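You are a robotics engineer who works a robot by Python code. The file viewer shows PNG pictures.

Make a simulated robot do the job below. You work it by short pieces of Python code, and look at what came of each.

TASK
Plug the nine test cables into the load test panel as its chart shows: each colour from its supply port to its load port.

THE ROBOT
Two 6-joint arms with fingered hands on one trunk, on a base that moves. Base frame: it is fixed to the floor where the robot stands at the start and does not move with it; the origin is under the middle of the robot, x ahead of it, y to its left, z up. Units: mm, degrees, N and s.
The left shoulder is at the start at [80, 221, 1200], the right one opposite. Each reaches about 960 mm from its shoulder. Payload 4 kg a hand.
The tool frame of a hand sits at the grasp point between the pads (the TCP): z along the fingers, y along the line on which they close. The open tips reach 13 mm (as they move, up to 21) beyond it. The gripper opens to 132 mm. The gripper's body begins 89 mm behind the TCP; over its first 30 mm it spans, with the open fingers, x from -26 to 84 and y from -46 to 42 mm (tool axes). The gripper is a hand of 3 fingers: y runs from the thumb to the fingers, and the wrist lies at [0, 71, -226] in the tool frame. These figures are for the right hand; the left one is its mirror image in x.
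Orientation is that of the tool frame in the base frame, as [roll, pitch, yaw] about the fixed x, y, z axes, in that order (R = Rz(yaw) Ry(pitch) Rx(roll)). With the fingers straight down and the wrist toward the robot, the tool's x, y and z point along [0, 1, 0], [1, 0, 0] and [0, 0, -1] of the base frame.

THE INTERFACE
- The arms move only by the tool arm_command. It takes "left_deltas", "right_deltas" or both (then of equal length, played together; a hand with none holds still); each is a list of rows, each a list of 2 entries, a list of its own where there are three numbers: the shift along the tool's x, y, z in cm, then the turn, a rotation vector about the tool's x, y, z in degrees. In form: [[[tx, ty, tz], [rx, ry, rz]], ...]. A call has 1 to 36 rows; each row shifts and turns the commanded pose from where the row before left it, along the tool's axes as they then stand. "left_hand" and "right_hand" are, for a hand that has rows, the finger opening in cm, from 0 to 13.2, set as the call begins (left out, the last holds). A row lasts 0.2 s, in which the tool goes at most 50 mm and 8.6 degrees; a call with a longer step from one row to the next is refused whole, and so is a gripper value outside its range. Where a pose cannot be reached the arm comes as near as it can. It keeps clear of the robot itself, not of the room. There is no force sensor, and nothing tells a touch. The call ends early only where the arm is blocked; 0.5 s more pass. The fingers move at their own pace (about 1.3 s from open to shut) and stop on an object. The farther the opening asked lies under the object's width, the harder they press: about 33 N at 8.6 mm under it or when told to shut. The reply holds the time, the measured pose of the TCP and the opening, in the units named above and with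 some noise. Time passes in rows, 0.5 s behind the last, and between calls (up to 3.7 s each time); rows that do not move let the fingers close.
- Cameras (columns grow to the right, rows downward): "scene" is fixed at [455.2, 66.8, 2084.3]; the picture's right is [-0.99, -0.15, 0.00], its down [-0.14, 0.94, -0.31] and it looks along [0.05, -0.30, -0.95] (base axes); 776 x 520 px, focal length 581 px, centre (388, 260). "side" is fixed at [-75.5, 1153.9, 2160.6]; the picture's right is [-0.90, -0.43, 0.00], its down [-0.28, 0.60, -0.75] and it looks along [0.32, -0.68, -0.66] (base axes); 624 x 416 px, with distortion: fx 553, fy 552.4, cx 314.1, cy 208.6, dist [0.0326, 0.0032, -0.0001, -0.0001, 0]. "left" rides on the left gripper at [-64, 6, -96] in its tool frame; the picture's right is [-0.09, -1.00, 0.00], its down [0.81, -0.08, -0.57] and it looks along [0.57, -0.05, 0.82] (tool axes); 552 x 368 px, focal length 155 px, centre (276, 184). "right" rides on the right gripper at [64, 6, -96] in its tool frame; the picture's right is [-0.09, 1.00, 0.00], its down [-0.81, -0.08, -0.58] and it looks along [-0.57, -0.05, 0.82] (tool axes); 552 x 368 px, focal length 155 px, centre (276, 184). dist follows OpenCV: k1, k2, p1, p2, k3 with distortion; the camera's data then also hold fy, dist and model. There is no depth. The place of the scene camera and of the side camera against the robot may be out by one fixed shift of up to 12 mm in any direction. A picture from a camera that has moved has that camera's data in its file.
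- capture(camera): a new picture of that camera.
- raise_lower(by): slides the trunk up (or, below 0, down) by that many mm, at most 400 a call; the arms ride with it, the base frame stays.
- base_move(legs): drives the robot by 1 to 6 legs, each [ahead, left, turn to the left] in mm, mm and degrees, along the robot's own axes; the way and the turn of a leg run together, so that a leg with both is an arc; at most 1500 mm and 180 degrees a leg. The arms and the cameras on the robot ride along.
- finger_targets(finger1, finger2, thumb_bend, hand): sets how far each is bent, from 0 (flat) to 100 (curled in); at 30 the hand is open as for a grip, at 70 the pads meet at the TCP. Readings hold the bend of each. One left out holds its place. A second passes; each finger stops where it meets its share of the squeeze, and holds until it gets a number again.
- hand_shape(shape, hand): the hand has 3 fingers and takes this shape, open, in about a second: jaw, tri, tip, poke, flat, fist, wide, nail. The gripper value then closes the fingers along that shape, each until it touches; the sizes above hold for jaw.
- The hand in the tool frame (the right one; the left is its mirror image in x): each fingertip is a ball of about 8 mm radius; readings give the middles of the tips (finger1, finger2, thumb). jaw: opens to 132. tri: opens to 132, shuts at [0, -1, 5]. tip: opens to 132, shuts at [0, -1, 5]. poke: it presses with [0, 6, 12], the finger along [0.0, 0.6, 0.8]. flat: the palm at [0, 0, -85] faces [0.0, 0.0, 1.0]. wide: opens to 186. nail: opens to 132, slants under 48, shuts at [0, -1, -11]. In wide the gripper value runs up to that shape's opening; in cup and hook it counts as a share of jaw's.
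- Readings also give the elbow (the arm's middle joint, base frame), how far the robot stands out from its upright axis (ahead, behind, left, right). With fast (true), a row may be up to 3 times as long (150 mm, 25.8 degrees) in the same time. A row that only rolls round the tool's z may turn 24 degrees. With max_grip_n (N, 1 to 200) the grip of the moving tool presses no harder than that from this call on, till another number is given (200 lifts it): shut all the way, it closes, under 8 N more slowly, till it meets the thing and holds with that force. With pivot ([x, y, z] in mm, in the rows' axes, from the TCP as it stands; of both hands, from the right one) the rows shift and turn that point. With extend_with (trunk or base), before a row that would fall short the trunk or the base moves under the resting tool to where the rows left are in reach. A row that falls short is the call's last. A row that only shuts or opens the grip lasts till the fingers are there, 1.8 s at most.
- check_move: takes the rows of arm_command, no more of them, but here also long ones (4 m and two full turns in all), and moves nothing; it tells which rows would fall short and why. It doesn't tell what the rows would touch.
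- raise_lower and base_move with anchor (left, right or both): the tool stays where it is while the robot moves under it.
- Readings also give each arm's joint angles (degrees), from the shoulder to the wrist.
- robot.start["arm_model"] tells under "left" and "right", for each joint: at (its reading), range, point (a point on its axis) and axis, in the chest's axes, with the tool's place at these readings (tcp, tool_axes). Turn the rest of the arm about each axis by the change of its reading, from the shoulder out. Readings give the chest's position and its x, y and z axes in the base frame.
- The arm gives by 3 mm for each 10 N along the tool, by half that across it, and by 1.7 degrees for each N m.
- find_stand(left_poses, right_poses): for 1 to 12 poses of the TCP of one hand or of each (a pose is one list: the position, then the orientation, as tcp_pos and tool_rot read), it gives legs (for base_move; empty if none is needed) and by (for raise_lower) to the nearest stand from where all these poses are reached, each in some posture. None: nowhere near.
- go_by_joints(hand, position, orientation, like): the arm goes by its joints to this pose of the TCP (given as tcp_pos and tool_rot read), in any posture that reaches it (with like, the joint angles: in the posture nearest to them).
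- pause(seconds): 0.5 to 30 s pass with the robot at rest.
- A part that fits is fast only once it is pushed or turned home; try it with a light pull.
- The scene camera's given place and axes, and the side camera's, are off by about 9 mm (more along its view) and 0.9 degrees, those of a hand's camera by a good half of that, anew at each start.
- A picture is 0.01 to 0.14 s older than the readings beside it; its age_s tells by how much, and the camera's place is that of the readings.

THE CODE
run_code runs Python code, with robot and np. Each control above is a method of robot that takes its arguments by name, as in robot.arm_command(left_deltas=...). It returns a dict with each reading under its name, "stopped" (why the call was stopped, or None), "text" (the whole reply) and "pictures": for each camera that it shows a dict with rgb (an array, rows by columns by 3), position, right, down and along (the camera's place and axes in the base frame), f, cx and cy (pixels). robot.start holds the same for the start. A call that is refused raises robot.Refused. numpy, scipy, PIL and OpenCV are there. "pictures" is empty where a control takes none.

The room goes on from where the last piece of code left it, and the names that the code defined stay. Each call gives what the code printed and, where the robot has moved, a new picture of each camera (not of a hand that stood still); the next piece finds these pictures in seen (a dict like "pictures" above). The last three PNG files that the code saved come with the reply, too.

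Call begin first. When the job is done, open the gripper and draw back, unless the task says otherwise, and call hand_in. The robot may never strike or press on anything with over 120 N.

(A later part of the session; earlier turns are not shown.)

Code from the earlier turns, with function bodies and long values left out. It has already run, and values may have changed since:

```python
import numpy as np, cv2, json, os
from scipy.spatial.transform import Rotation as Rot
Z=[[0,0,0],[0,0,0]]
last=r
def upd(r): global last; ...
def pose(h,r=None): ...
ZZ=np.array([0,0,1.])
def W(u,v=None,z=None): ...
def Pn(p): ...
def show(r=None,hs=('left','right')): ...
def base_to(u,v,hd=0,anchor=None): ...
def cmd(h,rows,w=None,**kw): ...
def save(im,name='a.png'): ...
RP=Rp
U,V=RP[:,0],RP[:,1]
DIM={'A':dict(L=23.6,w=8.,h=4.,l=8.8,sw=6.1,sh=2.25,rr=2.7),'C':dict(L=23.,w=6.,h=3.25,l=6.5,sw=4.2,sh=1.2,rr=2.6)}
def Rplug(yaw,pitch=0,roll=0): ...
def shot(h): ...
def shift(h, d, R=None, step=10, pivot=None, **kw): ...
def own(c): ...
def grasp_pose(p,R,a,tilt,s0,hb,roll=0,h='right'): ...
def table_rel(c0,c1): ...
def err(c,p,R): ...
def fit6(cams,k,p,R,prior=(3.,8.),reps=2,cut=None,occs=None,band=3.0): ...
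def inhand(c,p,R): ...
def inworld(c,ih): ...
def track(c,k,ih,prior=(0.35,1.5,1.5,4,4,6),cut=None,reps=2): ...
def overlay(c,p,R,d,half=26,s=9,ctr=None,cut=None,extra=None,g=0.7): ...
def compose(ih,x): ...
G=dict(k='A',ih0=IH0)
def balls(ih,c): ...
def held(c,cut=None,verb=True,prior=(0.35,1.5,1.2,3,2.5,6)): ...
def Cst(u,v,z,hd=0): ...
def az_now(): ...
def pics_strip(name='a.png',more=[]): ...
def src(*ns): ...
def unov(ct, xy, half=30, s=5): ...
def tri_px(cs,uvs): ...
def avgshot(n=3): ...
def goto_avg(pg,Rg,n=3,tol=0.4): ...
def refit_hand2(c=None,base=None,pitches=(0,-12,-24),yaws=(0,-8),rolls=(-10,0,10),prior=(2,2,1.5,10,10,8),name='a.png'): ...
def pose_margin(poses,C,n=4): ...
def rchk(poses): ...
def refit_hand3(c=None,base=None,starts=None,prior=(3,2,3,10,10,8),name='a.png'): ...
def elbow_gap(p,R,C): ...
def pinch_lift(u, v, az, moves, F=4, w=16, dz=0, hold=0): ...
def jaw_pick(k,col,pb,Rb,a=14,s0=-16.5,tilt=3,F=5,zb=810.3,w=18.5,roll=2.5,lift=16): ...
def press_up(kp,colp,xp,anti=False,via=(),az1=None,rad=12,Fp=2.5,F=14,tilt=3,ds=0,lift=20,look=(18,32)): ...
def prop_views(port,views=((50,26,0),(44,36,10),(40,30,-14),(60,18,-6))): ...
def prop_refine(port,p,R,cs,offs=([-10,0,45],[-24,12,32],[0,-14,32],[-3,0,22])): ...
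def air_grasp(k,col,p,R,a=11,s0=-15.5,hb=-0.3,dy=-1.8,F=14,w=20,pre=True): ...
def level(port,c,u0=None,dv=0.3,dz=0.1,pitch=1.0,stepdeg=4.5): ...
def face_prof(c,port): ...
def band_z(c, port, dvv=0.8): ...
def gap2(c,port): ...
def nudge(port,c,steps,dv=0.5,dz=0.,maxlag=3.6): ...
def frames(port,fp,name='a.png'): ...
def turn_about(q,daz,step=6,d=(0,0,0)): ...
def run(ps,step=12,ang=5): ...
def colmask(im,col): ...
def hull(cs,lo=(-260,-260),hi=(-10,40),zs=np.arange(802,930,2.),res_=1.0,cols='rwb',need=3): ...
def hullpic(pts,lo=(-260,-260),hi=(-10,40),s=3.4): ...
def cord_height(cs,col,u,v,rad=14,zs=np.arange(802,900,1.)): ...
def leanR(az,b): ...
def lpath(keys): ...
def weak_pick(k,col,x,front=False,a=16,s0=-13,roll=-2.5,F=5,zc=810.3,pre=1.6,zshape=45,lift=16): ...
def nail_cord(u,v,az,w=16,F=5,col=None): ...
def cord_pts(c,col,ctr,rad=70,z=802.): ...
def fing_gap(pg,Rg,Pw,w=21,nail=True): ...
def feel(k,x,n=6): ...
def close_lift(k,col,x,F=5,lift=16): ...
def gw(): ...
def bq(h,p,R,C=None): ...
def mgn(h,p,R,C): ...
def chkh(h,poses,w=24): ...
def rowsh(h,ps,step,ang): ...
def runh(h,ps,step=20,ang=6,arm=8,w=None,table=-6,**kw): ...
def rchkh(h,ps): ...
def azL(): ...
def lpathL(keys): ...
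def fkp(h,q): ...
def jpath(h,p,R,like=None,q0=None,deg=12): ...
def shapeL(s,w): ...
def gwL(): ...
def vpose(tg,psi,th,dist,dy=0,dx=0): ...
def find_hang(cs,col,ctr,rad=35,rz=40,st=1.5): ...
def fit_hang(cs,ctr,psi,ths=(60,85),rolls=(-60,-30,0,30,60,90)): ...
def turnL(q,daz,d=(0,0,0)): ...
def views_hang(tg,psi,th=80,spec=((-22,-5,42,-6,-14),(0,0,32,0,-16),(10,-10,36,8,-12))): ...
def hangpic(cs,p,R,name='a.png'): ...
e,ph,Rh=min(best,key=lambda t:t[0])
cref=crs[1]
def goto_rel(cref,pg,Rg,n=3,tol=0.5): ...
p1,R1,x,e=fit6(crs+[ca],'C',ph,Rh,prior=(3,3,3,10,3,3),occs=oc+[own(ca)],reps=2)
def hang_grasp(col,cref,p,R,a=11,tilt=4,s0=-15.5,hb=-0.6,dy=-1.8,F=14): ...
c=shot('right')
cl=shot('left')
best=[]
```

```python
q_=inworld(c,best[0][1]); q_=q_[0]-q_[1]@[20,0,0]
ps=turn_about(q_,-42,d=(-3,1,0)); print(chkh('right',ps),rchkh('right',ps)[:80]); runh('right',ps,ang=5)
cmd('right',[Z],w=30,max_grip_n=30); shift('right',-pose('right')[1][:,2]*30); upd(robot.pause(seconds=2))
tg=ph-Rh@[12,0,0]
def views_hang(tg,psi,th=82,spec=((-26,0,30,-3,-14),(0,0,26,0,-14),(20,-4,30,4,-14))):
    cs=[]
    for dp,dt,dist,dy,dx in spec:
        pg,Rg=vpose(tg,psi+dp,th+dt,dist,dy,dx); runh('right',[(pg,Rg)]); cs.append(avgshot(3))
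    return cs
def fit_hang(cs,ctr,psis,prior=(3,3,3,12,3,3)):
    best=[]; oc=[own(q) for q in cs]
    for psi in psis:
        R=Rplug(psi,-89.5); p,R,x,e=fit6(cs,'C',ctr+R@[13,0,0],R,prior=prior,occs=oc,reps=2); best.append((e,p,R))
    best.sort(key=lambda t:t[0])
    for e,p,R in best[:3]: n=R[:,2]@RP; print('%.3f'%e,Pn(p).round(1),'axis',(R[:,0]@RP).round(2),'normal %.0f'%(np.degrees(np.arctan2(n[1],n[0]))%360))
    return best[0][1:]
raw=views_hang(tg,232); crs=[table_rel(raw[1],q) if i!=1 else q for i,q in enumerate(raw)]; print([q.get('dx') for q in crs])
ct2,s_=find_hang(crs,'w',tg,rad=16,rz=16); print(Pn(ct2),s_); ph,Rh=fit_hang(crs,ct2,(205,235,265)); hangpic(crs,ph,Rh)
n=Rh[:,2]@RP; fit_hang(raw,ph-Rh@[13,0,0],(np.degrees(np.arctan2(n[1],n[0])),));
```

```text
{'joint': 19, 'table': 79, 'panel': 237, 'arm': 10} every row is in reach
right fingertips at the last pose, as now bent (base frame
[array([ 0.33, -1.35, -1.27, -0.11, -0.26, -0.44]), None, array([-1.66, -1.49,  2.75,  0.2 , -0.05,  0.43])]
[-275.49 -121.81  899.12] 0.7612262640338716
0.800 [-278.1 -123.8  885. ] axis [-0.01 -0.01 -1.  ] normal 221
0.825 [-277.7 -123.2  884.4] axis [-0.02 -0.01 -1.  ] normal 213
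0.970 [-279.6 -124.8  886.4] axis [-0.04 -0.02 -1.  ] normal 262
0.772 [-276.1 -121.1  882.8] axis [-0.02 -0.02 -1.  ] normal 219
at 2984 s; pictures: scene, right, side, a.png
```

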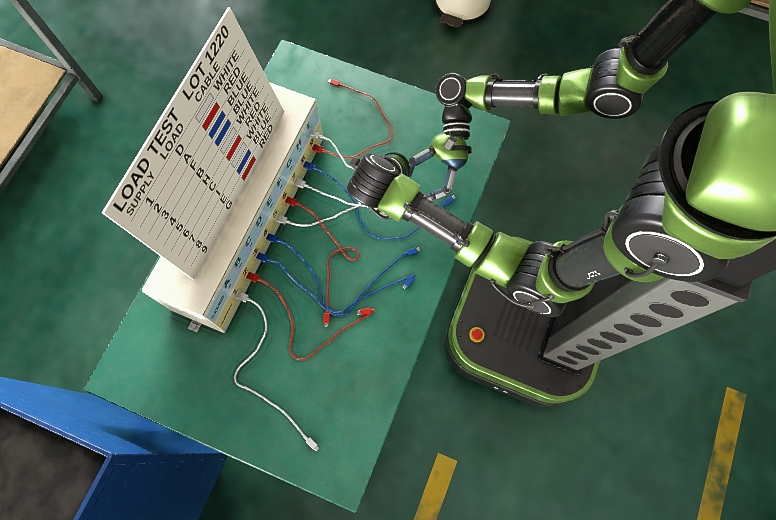

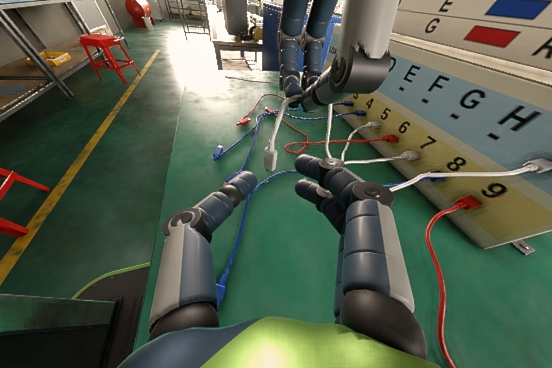

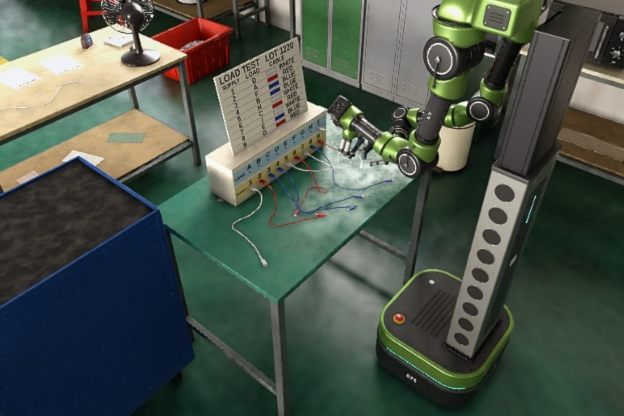

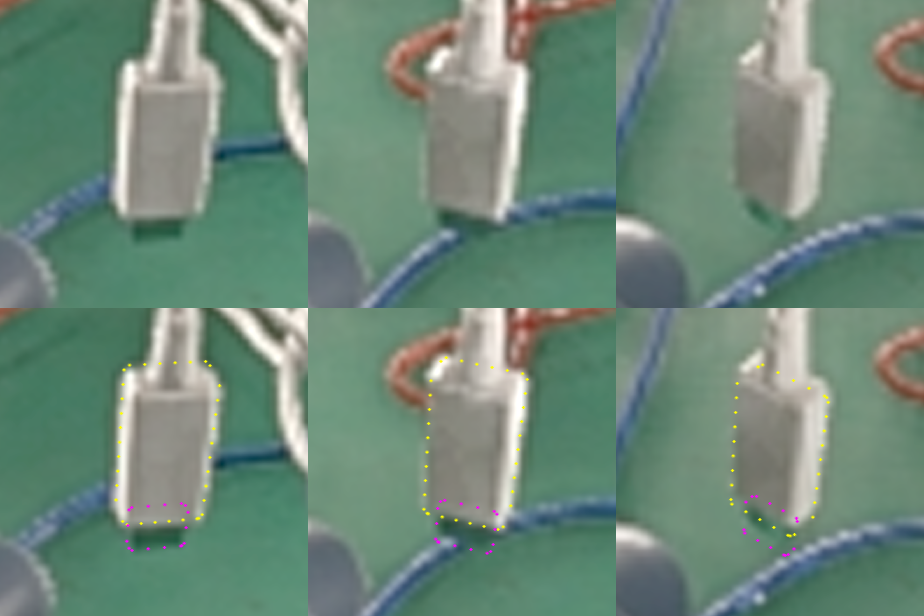

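```python
ph,Rh=fit_hang(raw,ph-Rh@[13,0,0],(215,222))
def hang_grasp(col,cs,p,R,a=11,tilt=4,s0=-15.5,hb=-1.0,dy=-0.6,F=14):
    pg,Rg=grasp_pose(p+R@[0,dy,0],R,a,tilt,s0,hb); runh('right',[(pg-Rg[:,2]*22,Rg)],w=24); ca=avgshot(3); cs=cs+[ca]
    p,R,x,e=fit6(cs,'C',p,R,prior=(3,3,3,10,3,3),occs=[own(q) for q in cs],reps=2); print('refit',x,round(e,2))
    pg,Rg=grasp_pose(p+R@[0,dy,0],R,a,tilt,s0,hb); c=goto_avg(pg,Rg,n=3,tol=0.45); e_=err(c,pg,Rg)
    p2,R2,x,e=fit6([c],'C',p,R,prior=(0.7,1.5,0.7,3,2,2),occs=[own(c)],reps=2); print('err',e_,'moved',x,round(e,2))
    if abs(x[1])>0.6: shift('right',R[:,1]*x[1]); c=avgshot(2); p2,R2,x,e=fit6([c],'C',p2,R2,prior=(0.5,1.5,0.5,3,2,2),occs=[own(c)],reps=1)
    ih0=inhand(c,p2,R2); cmd('right',[Z,Z],w=0,max_grip_n=5); w1=gw(); cmd('right',[Z,Z],max_grip_n=F); c2=shot('right')
    G.clear(); G.update(k='C',col=col,ih0=ih0,front=False)
    ih,xx,e=min([track(c2,'C',compose(ih0,np.array([0,d_,0,0,0,yw])),prior=(0.7,2,1.5,5,4,8)) for d_,yw in((0,0),(1,8))],key=lambda t:t[2]); G['ih']=G['fit']=ih; G['pics']=[c,c2,c2]; G['c']=c2
    print('w',w1,gw(),'fit',np.r_[ih0[1].T@(ih[0]-ih0[0]),np.degrees(Rot.from_matrix(ih0[1].T@ih[1]).as_rotvec())],round(e,2),'balls',balls(ih,c2).ravel(),'tips',np.array(last['right_fingertips']).ravel())
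    save(np.hstack([overlay(q,*inworld(q,ih),d,half=20,s=9) for q,d in ((c,None),(c2,None),(c2,DIM['C']))]))
hang_grasp('w',raw,ph,Rh)
```

```text
0.773 [-276.1 -121.2  882.8] axis [-0.02 -0.02 -1.  ] normal 219
0.774 [-276.2 -121.1  882.9] axis [-0.02 -0.01 -1.  ] normal 219
refit [-0.09  0.07 -0.01  0.82  0.04  0.25] 0.83
err [-0.21  0.34 -0.06 -0.23  0.13 -0.06] moved [ 0.13  0.2   0.43 -0.4   0.92  0.38] 0.8
w 0.0 0.0 fit [ 0.26 -0.55  1.1  -0.02 -0.95  2.56] 0.7 balls [-33.7    0.79  -3.3   -9.74   2.82  -1.12 -21.59  -4.02  -0.32] tips [ 11.6   3.2   4.1 -12.5   1.8   3.7   0.1  -3.3   2. ]
at 2989 s; pictures: scene, right, side, a.png
```

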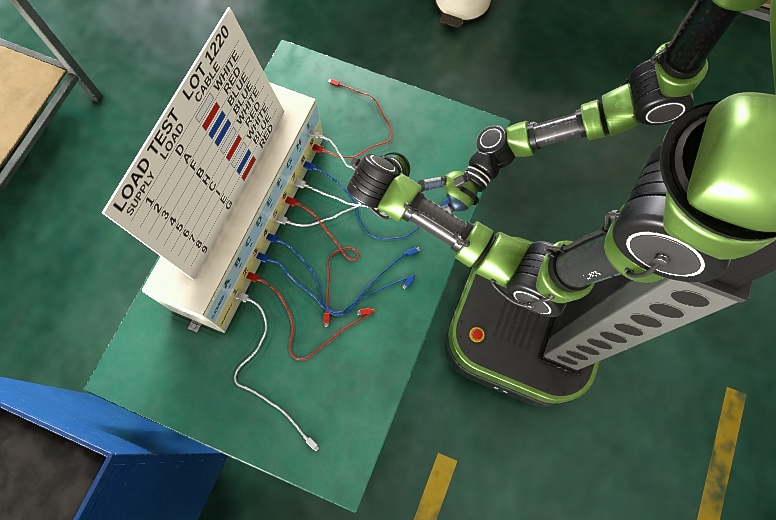

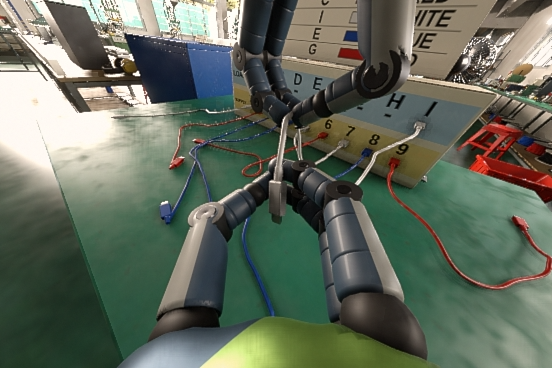

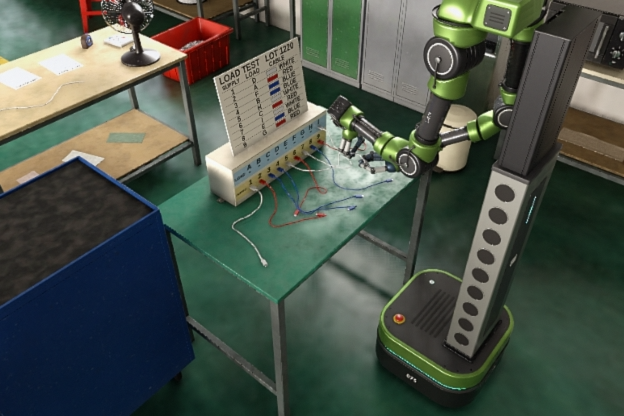

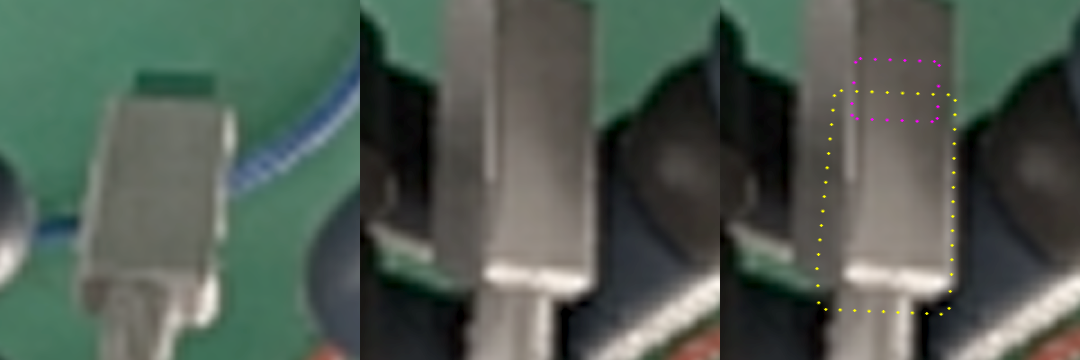

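```python
cmd('right',[Z],w=34,max_grip_n=30); shift('right',-pose('right')[1][:,2]*30); upd(robot.pause(seconds=2))
tg=ph-Rh@[12,0,0]
raw=views_hang(tg,225,spec=((-24,0,30,-3,-14),(0,0,26,0,-14),(24,-2,30,4,-14)))
ct2,s_=find_hang(raw,'w',tg,rad=16,rz=16); print(Pn(ct2),s_); ph,Rh=fit_hang(raw,ct2,(150,180,210,240,270,300)); hangpic(raw,ph,Rh)
```

```text
[-276.85 -121.97  910.33] 0.6306522687759465
1.172 [-278.  -125.2  898.4] axis [-0.01 -0.15 -0.99] normal 314
1.176 [-278.5 -124.7  897. ] axis [-0.04 -0.14 -0.99] normal 139
1.199 [-278.6 -124.7  896.9] axis [-0.05 -0.14 -0.99] normal 139
at 2998 s; pictures: scene, right, side, a.png
```

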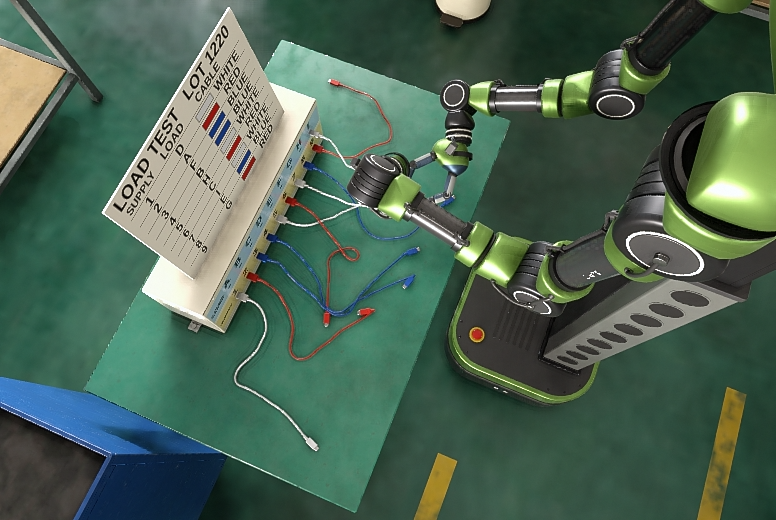

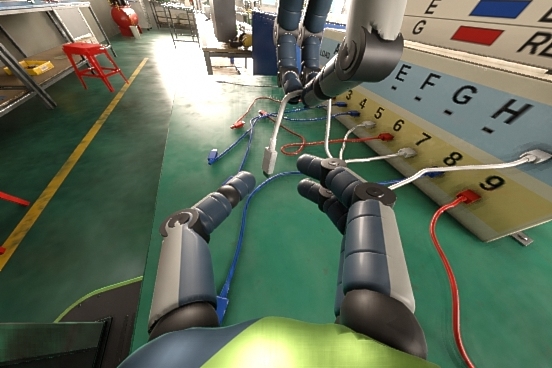

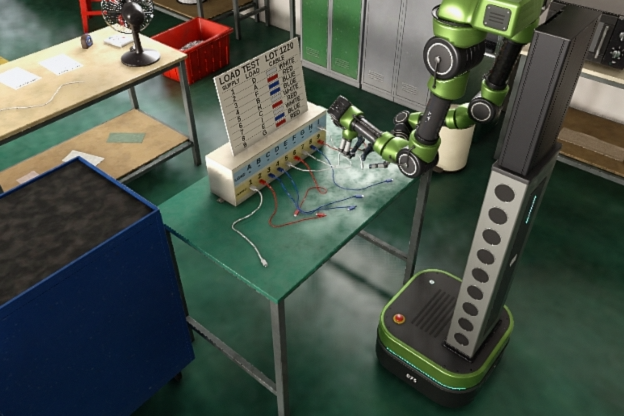

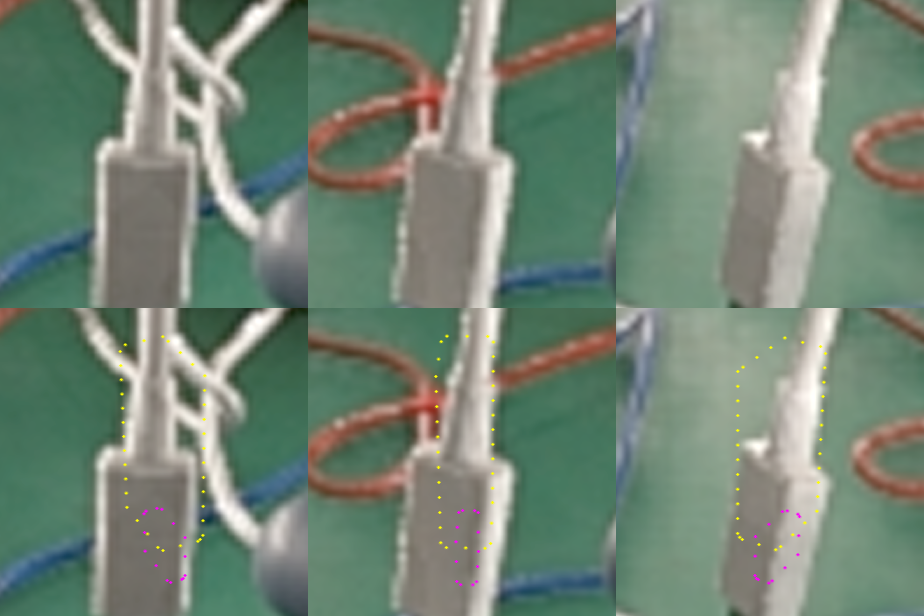

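```python
ph,Rh=fit_hang(raw,tg,(195,210,225)); hangpic(raw,ph,Rh,'b.png')
pg,Rg=grasp_pose(ph,Rh,11,3,-15.5,0); cmd('right',[Z],w=26); th_=np.mean([shot('right')['tips'][2] for i in range(3)],0)+[0,1.2,0]; th_[0]=0
def thumb_at(s,y,z): return ph+Rh@[s,y,z]-Rg@th_
runh('right',[(thumb_at(-20,0,26),Rg)]); c=goto_avg(thumb_at(-20,0,17),Rg,n=2); tt=[]
for i in range(9):
    b=Rh.T@(c['tp']+c['tR']@th_-ph); tt.append((c,b)); print(b.round(1),end=' ')
    if i<8: shift('right',-Rh[:,2]*1.2); c=avgshot(2)
ims=[np.ascontiguousarray(overlay(q,ph,Rh,DIM['C'],half=17,s=7)[::-1,::-1]) for q,b in tt]+[None]; ims[-1]=ims[0]*0
for im,(q,b) in zip(ims,tt): cv2.putText(im,'%.1f'%b[2],(4,16),0,0.55,(255,255,0),2)
save(np.vstack([np.hstack(ims[:5]),np.hstack(ims[5:])]))
shift('right',Rh[:,2]*18)
```

```text
0.864 [-279.7 -124.2  883.2] axis [-0.18 -0.13 -0.98] normal 191
0.876 [-280.  -124.5  883.3] axis [-0.17 -0.12 -0.98] normal 198
0.878 [-280.  -124.2  883.3] axis [-0.17 -0.12 -0.98] normal 204
[-19.5  -0.   17.3] [-21.3  -0.3  15.7] [-21.   -0.6  13.7] [-20.7  -0.5  12.7] [-20.6   0.2  12.4] [-20.9  -1.   11.3] [-19.7  -0.7  10.1] [-20.3  -0.4   8. ] [-20.8  -0.2   7.4]
at 3010 s; pictures: scene, right, side, b.png, a.png
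```

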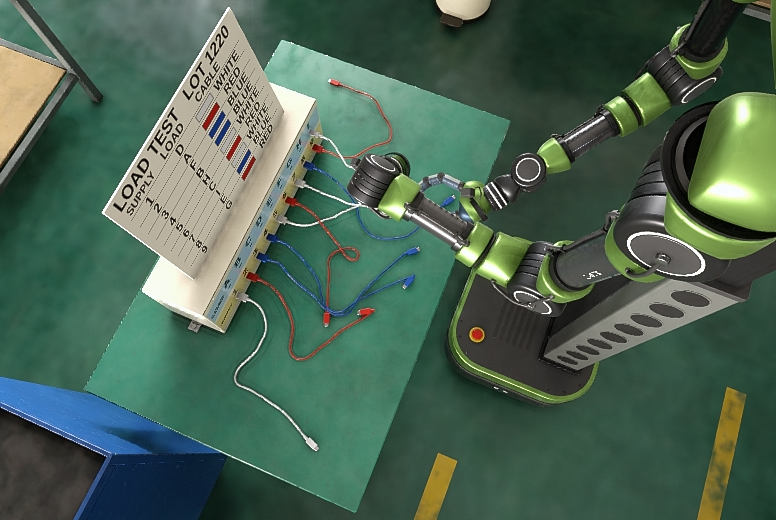

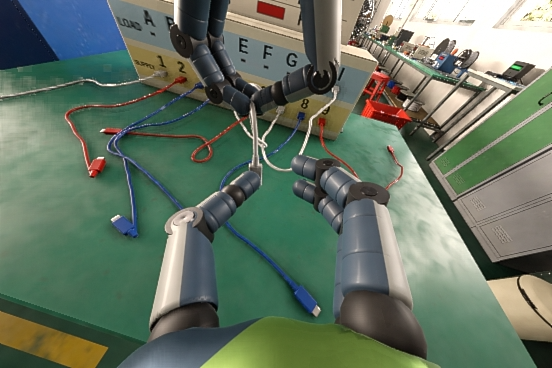

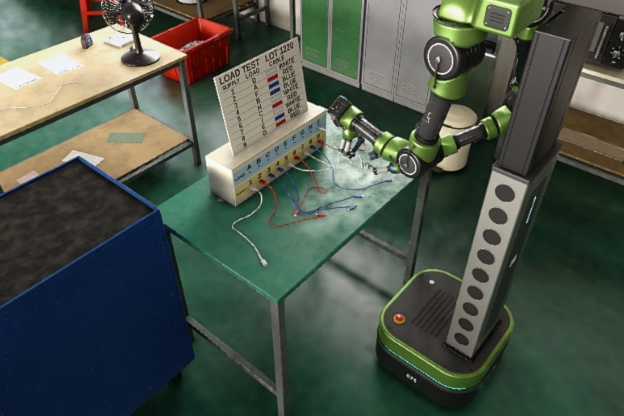

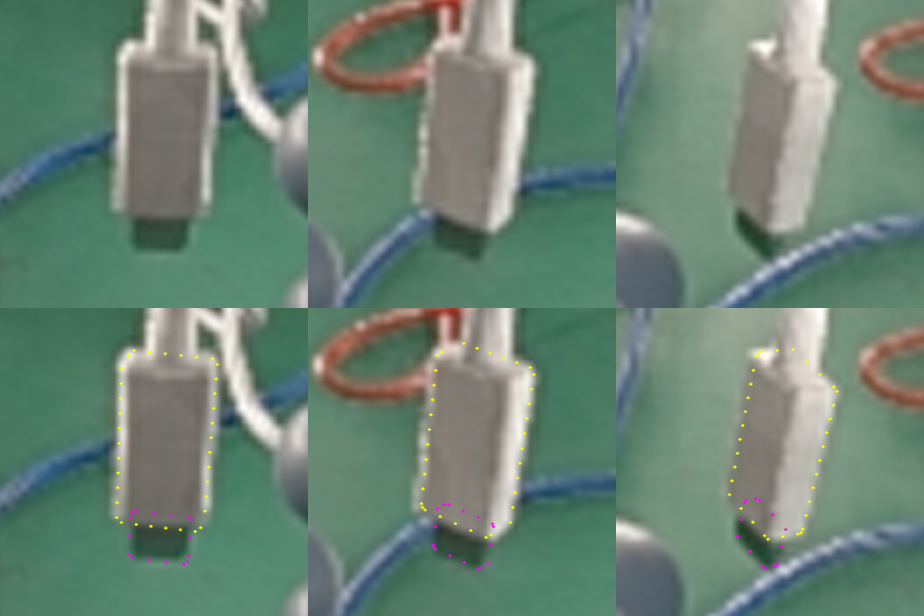

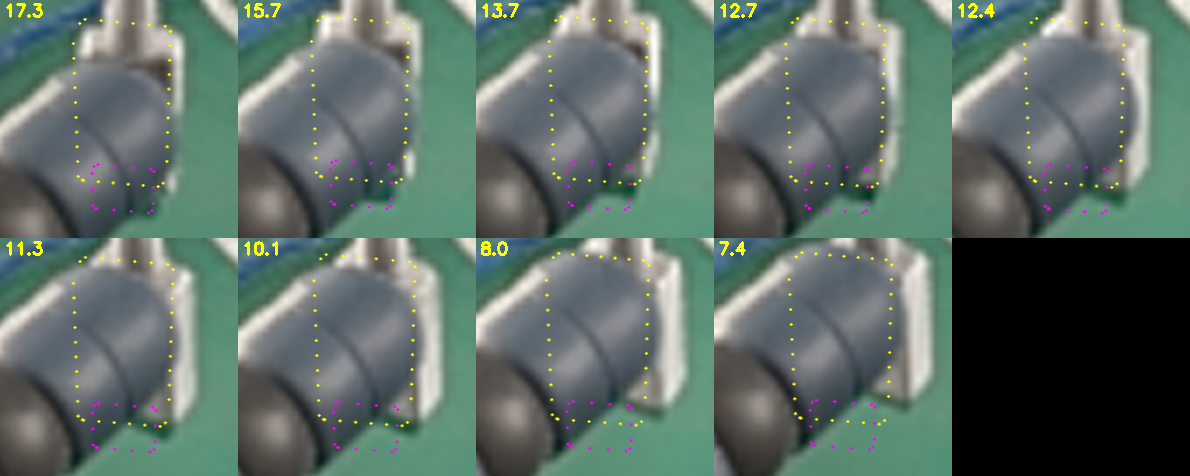

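```python
def hang_measure(tg,psi,psis=None,axis=(0,0,-1)):
    raw=views_hang(tg,psi,spec=((-24,0,30,-3,-14),(0,0,26,0,-14),(24,-2,30,4,-14)))
    ph,Rh=fit_hang(raw,tg,psis or (psi-40,psi-15,psi+10,psi+35),prior=(4,4,4,15,8,8)); hangpic(raw,ph,Rh,'b.png'); return raw,ph,Rh
tg=ph-Rh@[12,0,0]; raw,ph,Rh=hang_measure(tg,222,psis=(150,175,200,225))
```

```text
0.885 [-280.  -124.4  882.9] axis [-0.16 -0.12 -0.98] normal 201
0.896 [-281.5 -125.7  884.6] axis [-0.14 -0.11 -0.98] normal 202
0.918 [-280.6 -125.3  883.9] axis [-0.14 -0.11 -0.98] normal 204
at 3015 s; pictures: scene, right, side, b.png
```

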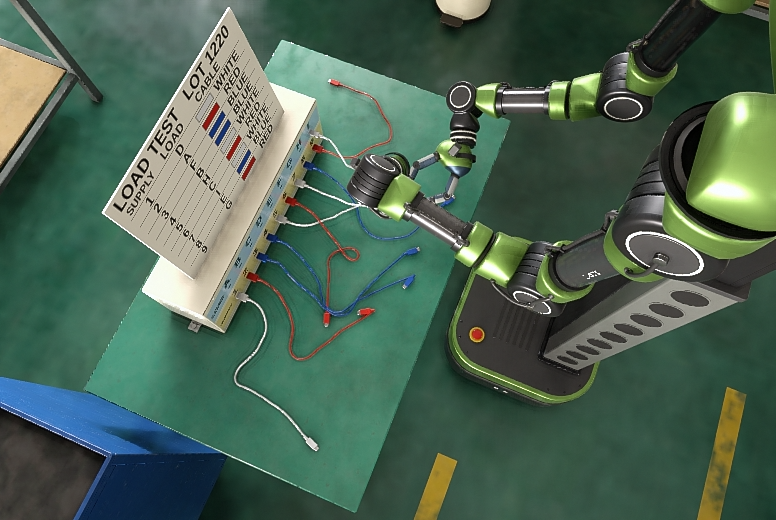

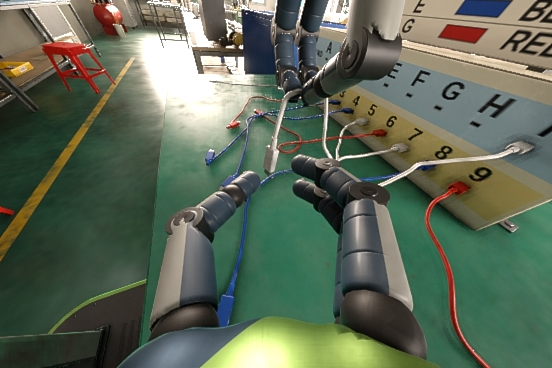

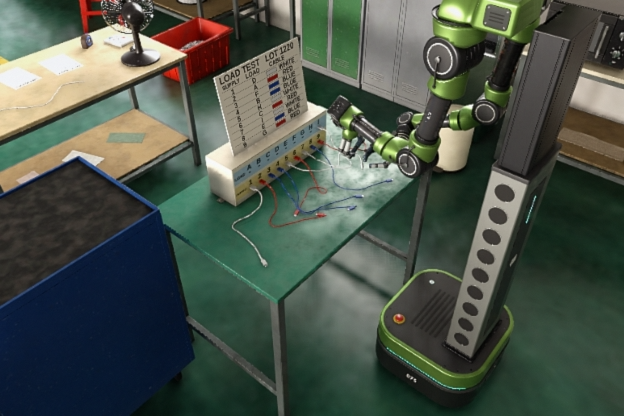

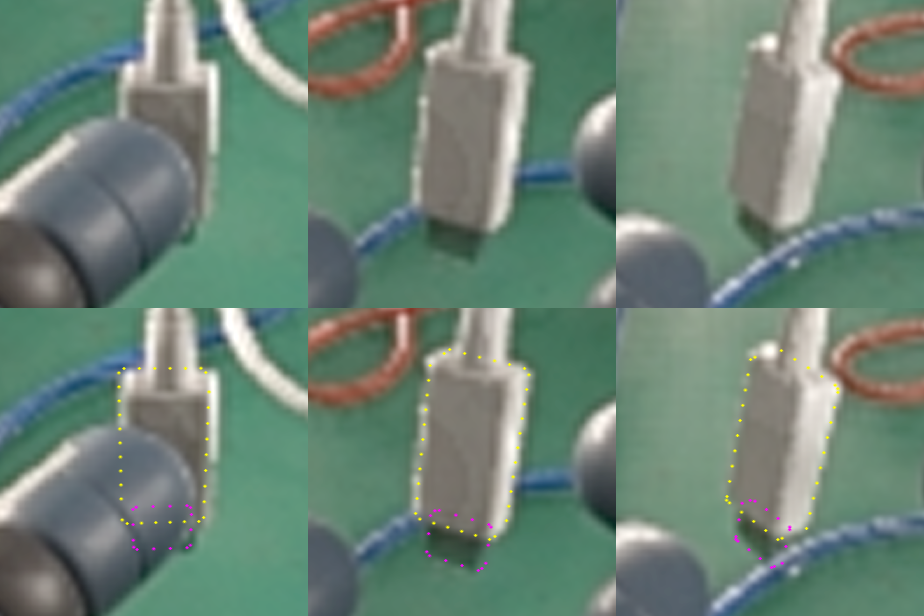

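```python
def runh(h,ps,step=20,ang=6,arm=8,w=None,table=-6,**kw):
    o=chkh(h,ps); assert o['joint']>=1 and o['panel']>=2 and o['arm']>=arm and o['table']>=table,o
    r=cmd(h,rowsh(h,ps,step,ang),w,**kw); d=np.linalg.norm(pose(h)[0]-ps[-1][0])
    if d>4: print('SHORT by %.0f'%d,[l for l in r['text'].split('\n') if 'short' in l][:1])
    return r
def hang_in(col,cs,p,R,a=10,tilt=2.5,s0=-15.5,hb=0.6,dy=0.3,w=19):
    pg,Rg=grasp_pose(p+R@[0,dy,0],R,a,tilt,s0,hb); runh('right',[(pg-Rg[:,2]*30,Rg)],w=26); runh('right',[(pg-Rg[:,2]*16,Rg)]); ca=avgshot(3); cs=cs+[ca]
    p,R,x,e=fit6(cs,'C',p,R,prior=(3,3,3,10,3,3),occs=[own(q) for q in cs],reps=2); print('refit',x,round(e,2))
    pg,Rg=grasp_pose(p+R@[0,dy,0],R,a,tilt,s0,hb); c=goto_avg(pg,Rg,n=3,tol=0.45); cmd('right',[Z],w=w); c=avgshot(3); e_=err(c,pg,Rg)
    p2,R2,x,e=fit6([c],'C',p,R,prior=(0.7,1.5,0.7,3,2,2),occs=[own(c)],reps=2); print('err',e_,'moved',x,round(e,2),'balls',balls(inhand(c,p2,R2),c).ravel())
    save(np.hstack([overlay(c,p2,R2,d,half=24,s=9) for d in (None,DIM['C'])])); return c,p2,R2
def hang_close(col,c,p2,R2,F=14):
    ih0=inhand(c,p2,R2); cmd('right',[Z,Z],w=0,max_grip_n=4); w1=gw(); c1=shot('right')
    if w1>6: cmd('right',[Z,Z],max_grip_n=F)
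    c2=shot('right'); G.clear(); G.update(k='C',col=col,ih0=ih0,front=False)
    ih,xx,e=min([track(c2,'C',compose(ih0,np.array([0,d_,0,0,0,yw])),prior=(0.7,2,1.5,5,4,8)) for d_,yw in((0,0),(1,8))],key=lambda t:t[2]); G['ih']=G['fit']=ih; G['pics']=[c,c1,c2]; G['c']=c2
    print('w',w1,gw(),'fit',np.r_[ih0[1].T@(ih[0]-ih0[0]),np.degrees(Rot.from_matrix(ih0[1].T@ih[1]).as_rotvec())],round(e,2),'balls',balls(ih,c2).ravel(),'tips',np.array(last['right_fingertips']).ravel())
    save(np.hstack([overlay(q,*inworld(q,ih),d,half=20,s=9) for q,d in ((c,None),(c2,None),(c2,DIM['C']))]))
c,p2,R2=hang_in('w',raw,ph,Rh)
```

```text
refit [-0.92  0.92  1.16  0.81  0.61 -0.11] 0.93
err [-0.49 -0.26 -0.42  0.16 -0.12  0.22] moved [ 0.43 -0.    0.2   1.58 -0.54  0.79] 0.91 balls [-36.46  14.98  -1.34 -11.8   18.38  -0.49 -18.1  -19.35   1.53]
at 3022 s; pictures: scene, right, side, a.png
```

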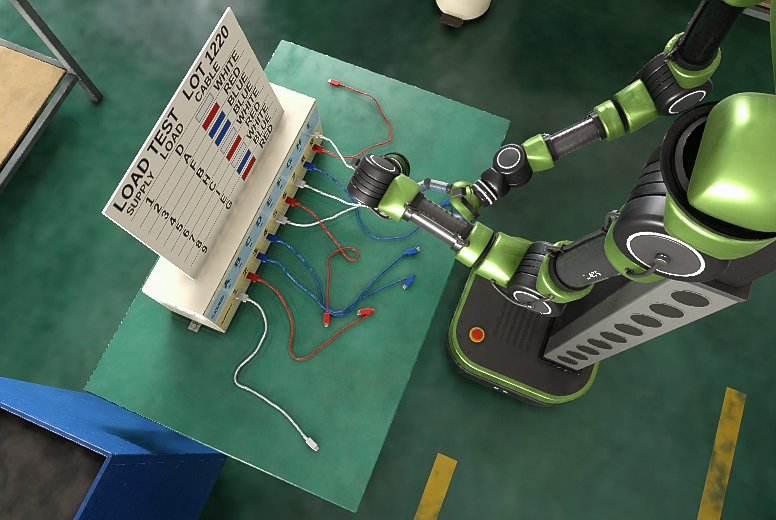

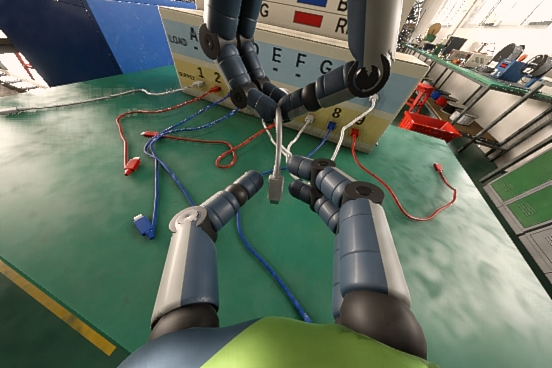

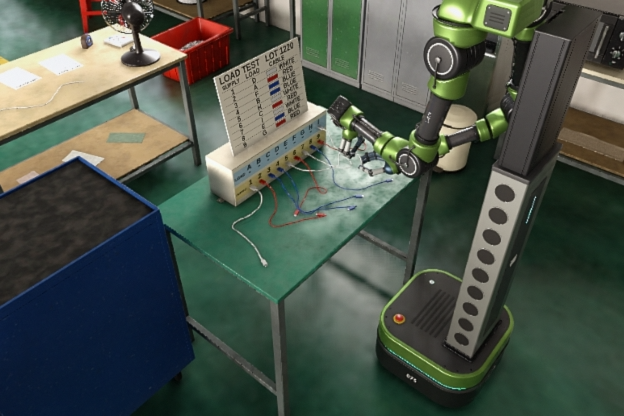

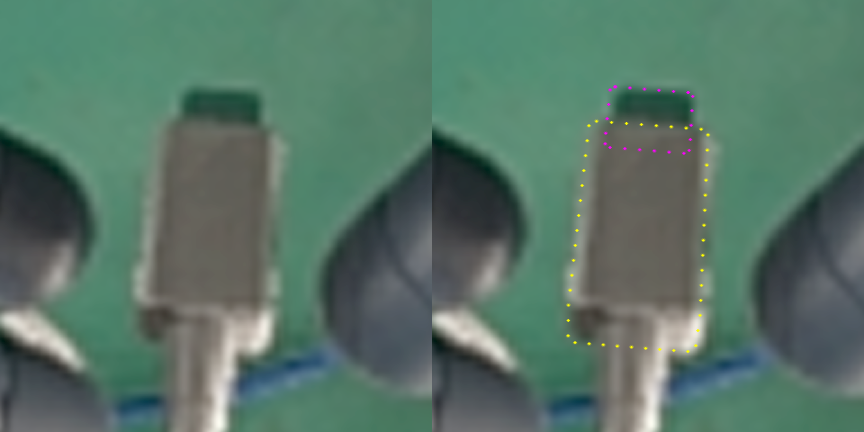

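```python
hang_close('w',c,p2,R2)
```

```text
w 6.0 6.0 fit [ 0.21  1.46 -0.28 -1.   -1.5   5.01] 1.09 balls [-34.27   9.95   1.15  -9.96  12.01  -0.32 -20.7  -12.5    2.45] tips [ 11.9  11.    4.7 -12.5  11.3   6.2   0.  -12.4   3.8]
at 3023 s; pictures: scene, right, side, a.png
```

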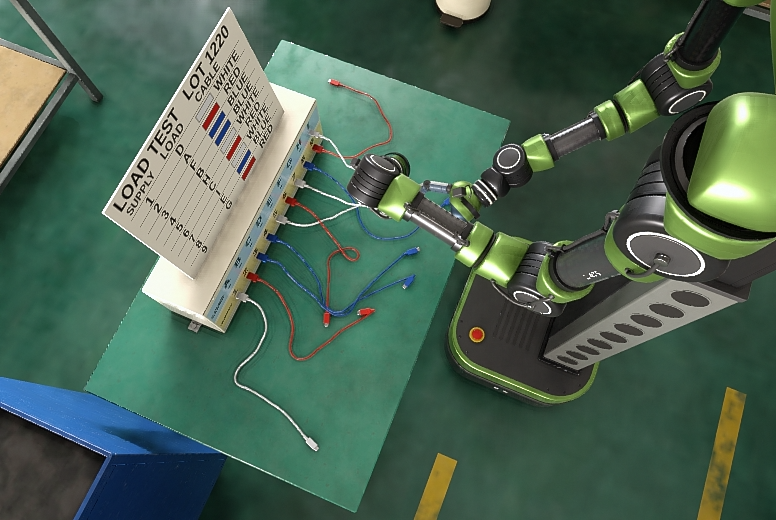

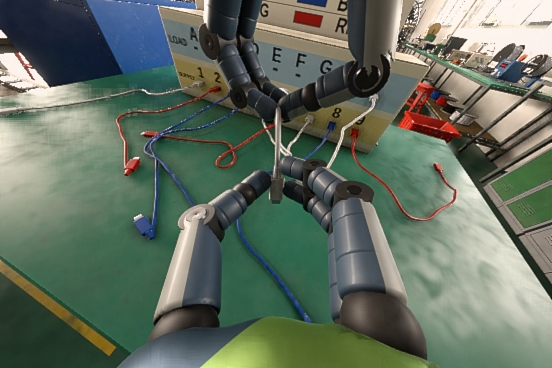

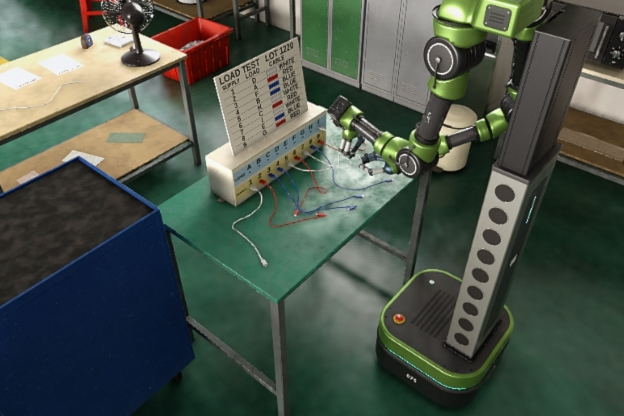

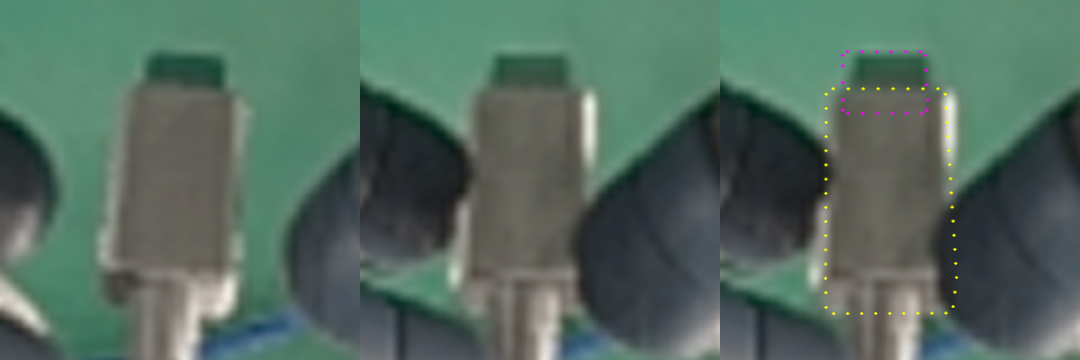

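```python
cmd('right',[Z,Z],max_grip_n=9); print(gw()); cmd('right',[Z,Z],max_grip_n=14); print(gw()); upd(robot.pause(seconds=1.5)); c2=shot('right'); print(gw(),np.array(last['right_fingertips']).ravel())
ih,x,e=track(c2,'C',G['ih'],prior=(0.5,2,1.0,5,4,8)); print(x,e,balls(ih,c2).ravel()); G['ih']=G['fit']=ih
save(np.hstack([overlay(q,*inworld(q,ih),d,half=20,s=9) for q,d in ((G['pics'][2],None),(c2,None),(c2,DIM['C']))]))
```

```text
6.6
6.6
6.5 [ 11.9  11.    4.7 -12.4  12.4   5.    0.2 -11.6   4.1]
[ 0.07  0.39  0.09 -2.72 -2.19 -0.28] 1.1334512760937863 [-34.33   9.36   2.44 -10.23  12.68   1.38 -20.9  -12.26   1.88]
at 3026 s; pictures: scene, side, a.png
```

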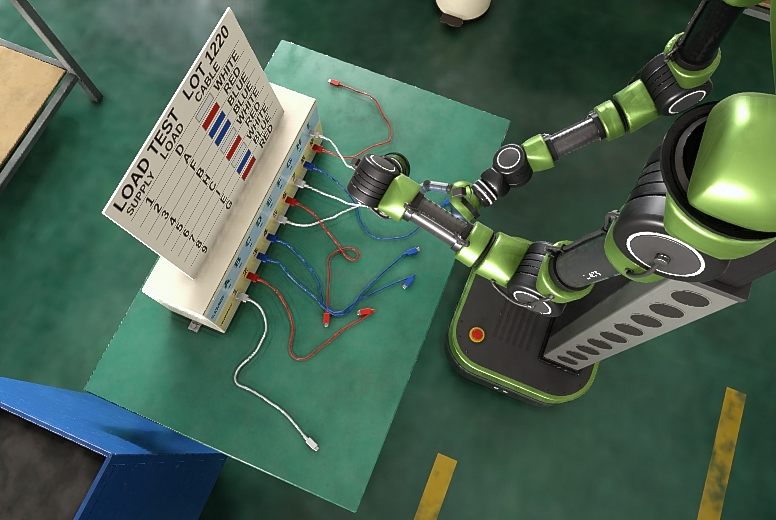

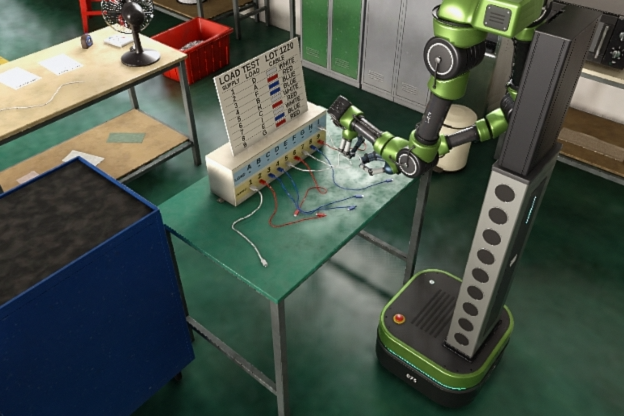

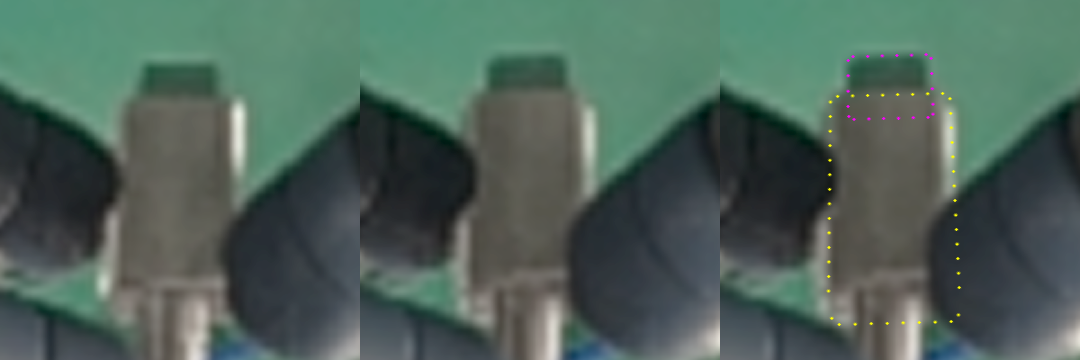

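```python
G['ih0']=G['ih']
cmd('left',[Z],w=32,max_grip_n=30); shift('left',ZZ*25,step=6); cl=shot('left'); shift('left',ZZ*45,step=12); print(gw())
ps=lpathL([(-270,80,1020,175,0),(-300,260,1030,175,0)]); print(chkh('left',ps),rchkh('left',ps)[:60]); runh('left',ps,step=35)
c2=shot('right'); held(c2); save(np.hstack([cl['rgb'],c2['rgb']]))
print(az_now(),np.degrees(np.arcsin(pose('right')[1][:,2]@U)))
```

```text
6.5
{'joint': -21, 'table': 194, 'panel': 200, 'arm': 80} left hand would fall short: row 2, 3, 4 (row 2: joint 5 at i
Traceback (most recent call last):
  File "code375", line 3, in <module>
    ps=lpathL([(-270,80,1020,175,0),(-300,260,1030,175,0)]); print(chkh('left',ps),rchkh('left',ps)[:60]); runh('left',ps,step=35)
                                                                                                           ~~~~^^^^^^^^^^^^^^^^^^^
  File "code372", line 2, in runh
    o=chkh(h,ps); assert o['joint']>=1 and o['panel']>=2 and o['arm']>=arm and o['table']>=table,o
                         ^^^^^^^^^^^^^^^^^^^^^^^^^^^^^^^^^^^^^^^^^^^^^^^^^^^^^^^^^^^^^^^^^^^^^^^
AssertionError: {'joint': -21, 'table': 194, 'panel': 200, 'arm': 80}
at 3030 s; pictures: scene, left, side
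```

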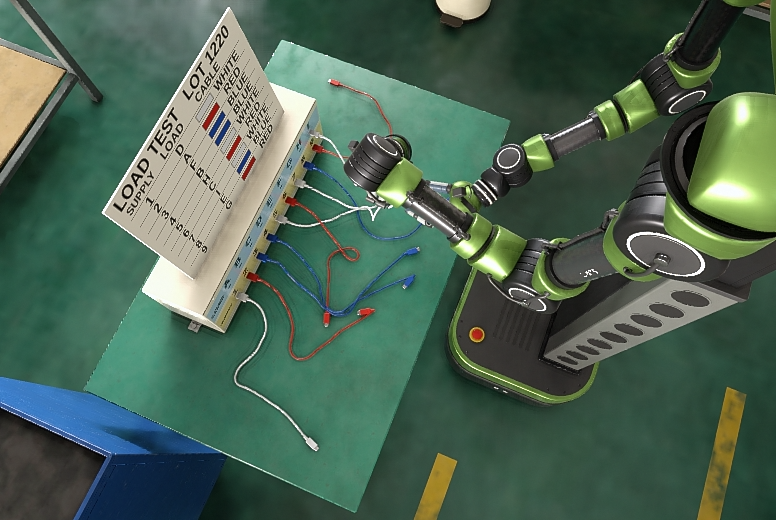

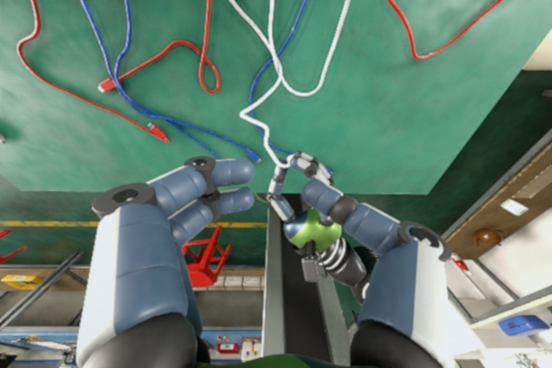

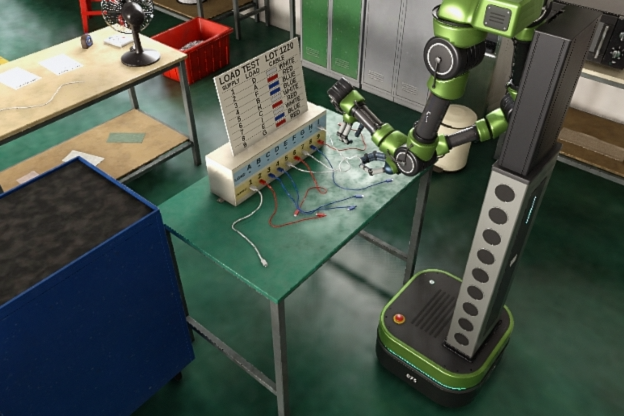

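```python
def jpathq(h,qt,deg=12):
    qn=np.array(last[h+'_joint angles']); qt=np.array(qt,float); n=max(2,int(np.abs(qt-qn).max()/deg)); pa,Ra=fkp(h,qn); p0=pose(h)[0]
    return [(lambda t:(t[0]+(p0-pa),t[1]))(fkp(h,qn+(qt-qn)*s)) for s in np.arange(1,n+1)/n]
def parkL():
    ps=jpathq('left',[40,-5,0,112,35,-90,100]); o=chkh('left',ps); print(o,Pn(ps[-1][0]).round()); runh('left',ps,step=35,ang=7.5)
parkL()
c2=shot('right'); held(c2); show()
print(az_now(),np.degrees(np.arcsin(pose('right')[1][:,2]@U)))
for st in ((-715,-200,1518),(-660,-100,1586),(-620,-40,1586)):
    C=Cst(*st); print(st,[mgn('right',W(k[:3]),leanR(*k[3:]),C)[0] for k in [(-270,-140,905,30,45),(-262,-175,895,55,28),(-235,-210,880,90,14),(-205,-205,880,135,6),(-170,-175,900,185,0),(-30,-150,920,185,3)]])
```

```text
{'joint': 12, 'table': 162, 'panel': 187, 'arm': 73} [-299.  239.  977.]
  in hand [0. 0. 0. 0. 0. 0.] 1.14 w 6.5
t 3033.7 stopped None base [24.0, -412.3, -15.1] chest [29.9, -412.2, 1514.9]
  left panel [-298.27  238.34  976.3 ] rot [177.4, 11.5, -146.7] w 31.2 q [40.0, -5.6, 0.0, 112.2, 35.4, -89.2, 99.6]
  right panel [-282.67 -123.08  904.5 ] rot [135.4, -71.6, 52.1] w 6.5 q [-40.6, -15.8, 0.0, 82.1, 101.0, -20.9, -20.4]
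66.90926365495949 65.62614411123141
(-715, -200, 1518) [51, 29, 3, 0, 14, -99]
(-660, -100, 1586) [44, 35, 10, 7, 20, -99]
(-620, -40, 1586) [35, 33, 9, 6, 20, 29]
at 3034 s; pictures: scene, left, side
```

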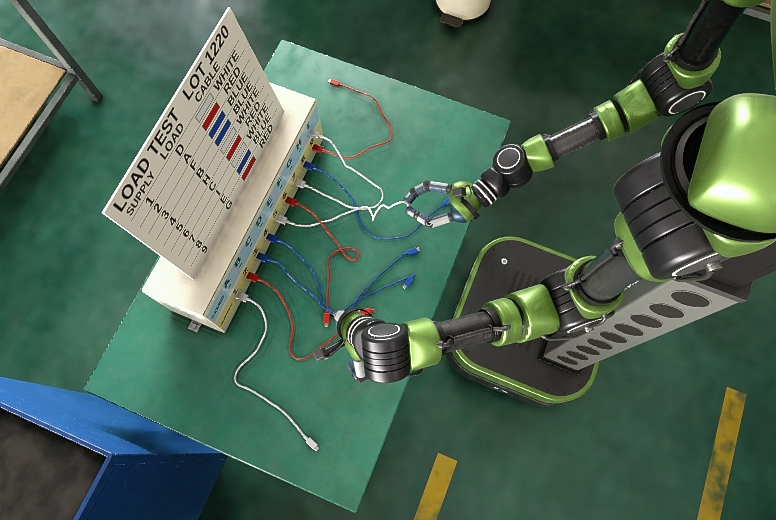

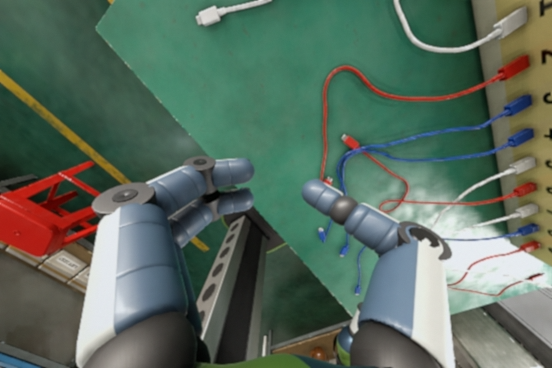

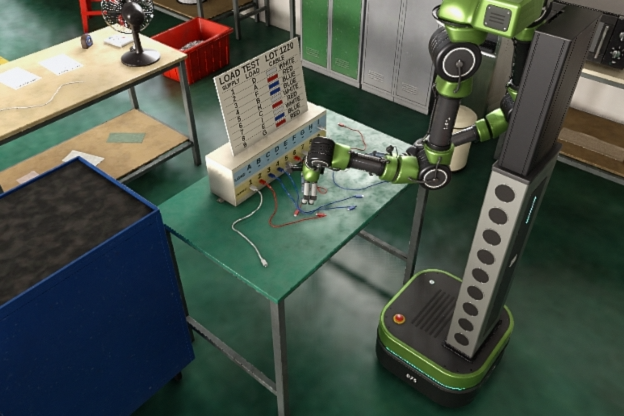

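```python
ps=[(W(-258,-165,900),leanR(50,25))]; print(chkh('right',ps)); runh('right',ps,step=15,ang=6); print(gw())
upd(robot.raise_lower(by=70,anchor='right')); base_to(-595,-20,anchor='right'); print(gw()); show()
ims=[]
for k_ in [(-235,-205,882,90,14),(-205,-205,882,135,6),(-170,-175,900,185,0)]:
    run(lpath([k_])); c=shot('right'); ims.append(c['rgb']); print(k_,gw())
held(c); save(np.hstack(ims))
```

```text
{'joint': 28, 'table': 80, 'panel': 220, 'arm': 251}
6.6
6.6
t 3043.8 stopped None base [195.6, -276.2, -14.9] chest [194.1, -275.0, 1586.2]
  left panel [-173.63  412.06 1046.9 ] rot [177.5, 11.5, -146.6] w 31.2 q [40.0, -5.5, 0.0, 112.2, 35.4, -89.3, 99.6]
  right panel [-260.57 -166.37  901.  ] rot [160.4, -15.8, 37.9] w 6.6 q [-8.1, -24.4, 0.0, 103.8, 25.4, -84.1, 38.6]
(-235, -205, 882, 90, 14) 6.6
(-205, -205, 882, 135, 6) 6.6
(-170, -175, 900, 185, 0) 6.6
  in hand [ 0.01  0.64  0.93 -0.92  1.61 -1.51] 0.79 w 6.6
at 3052 s; pictures: scene, right, left, side, a.png
```

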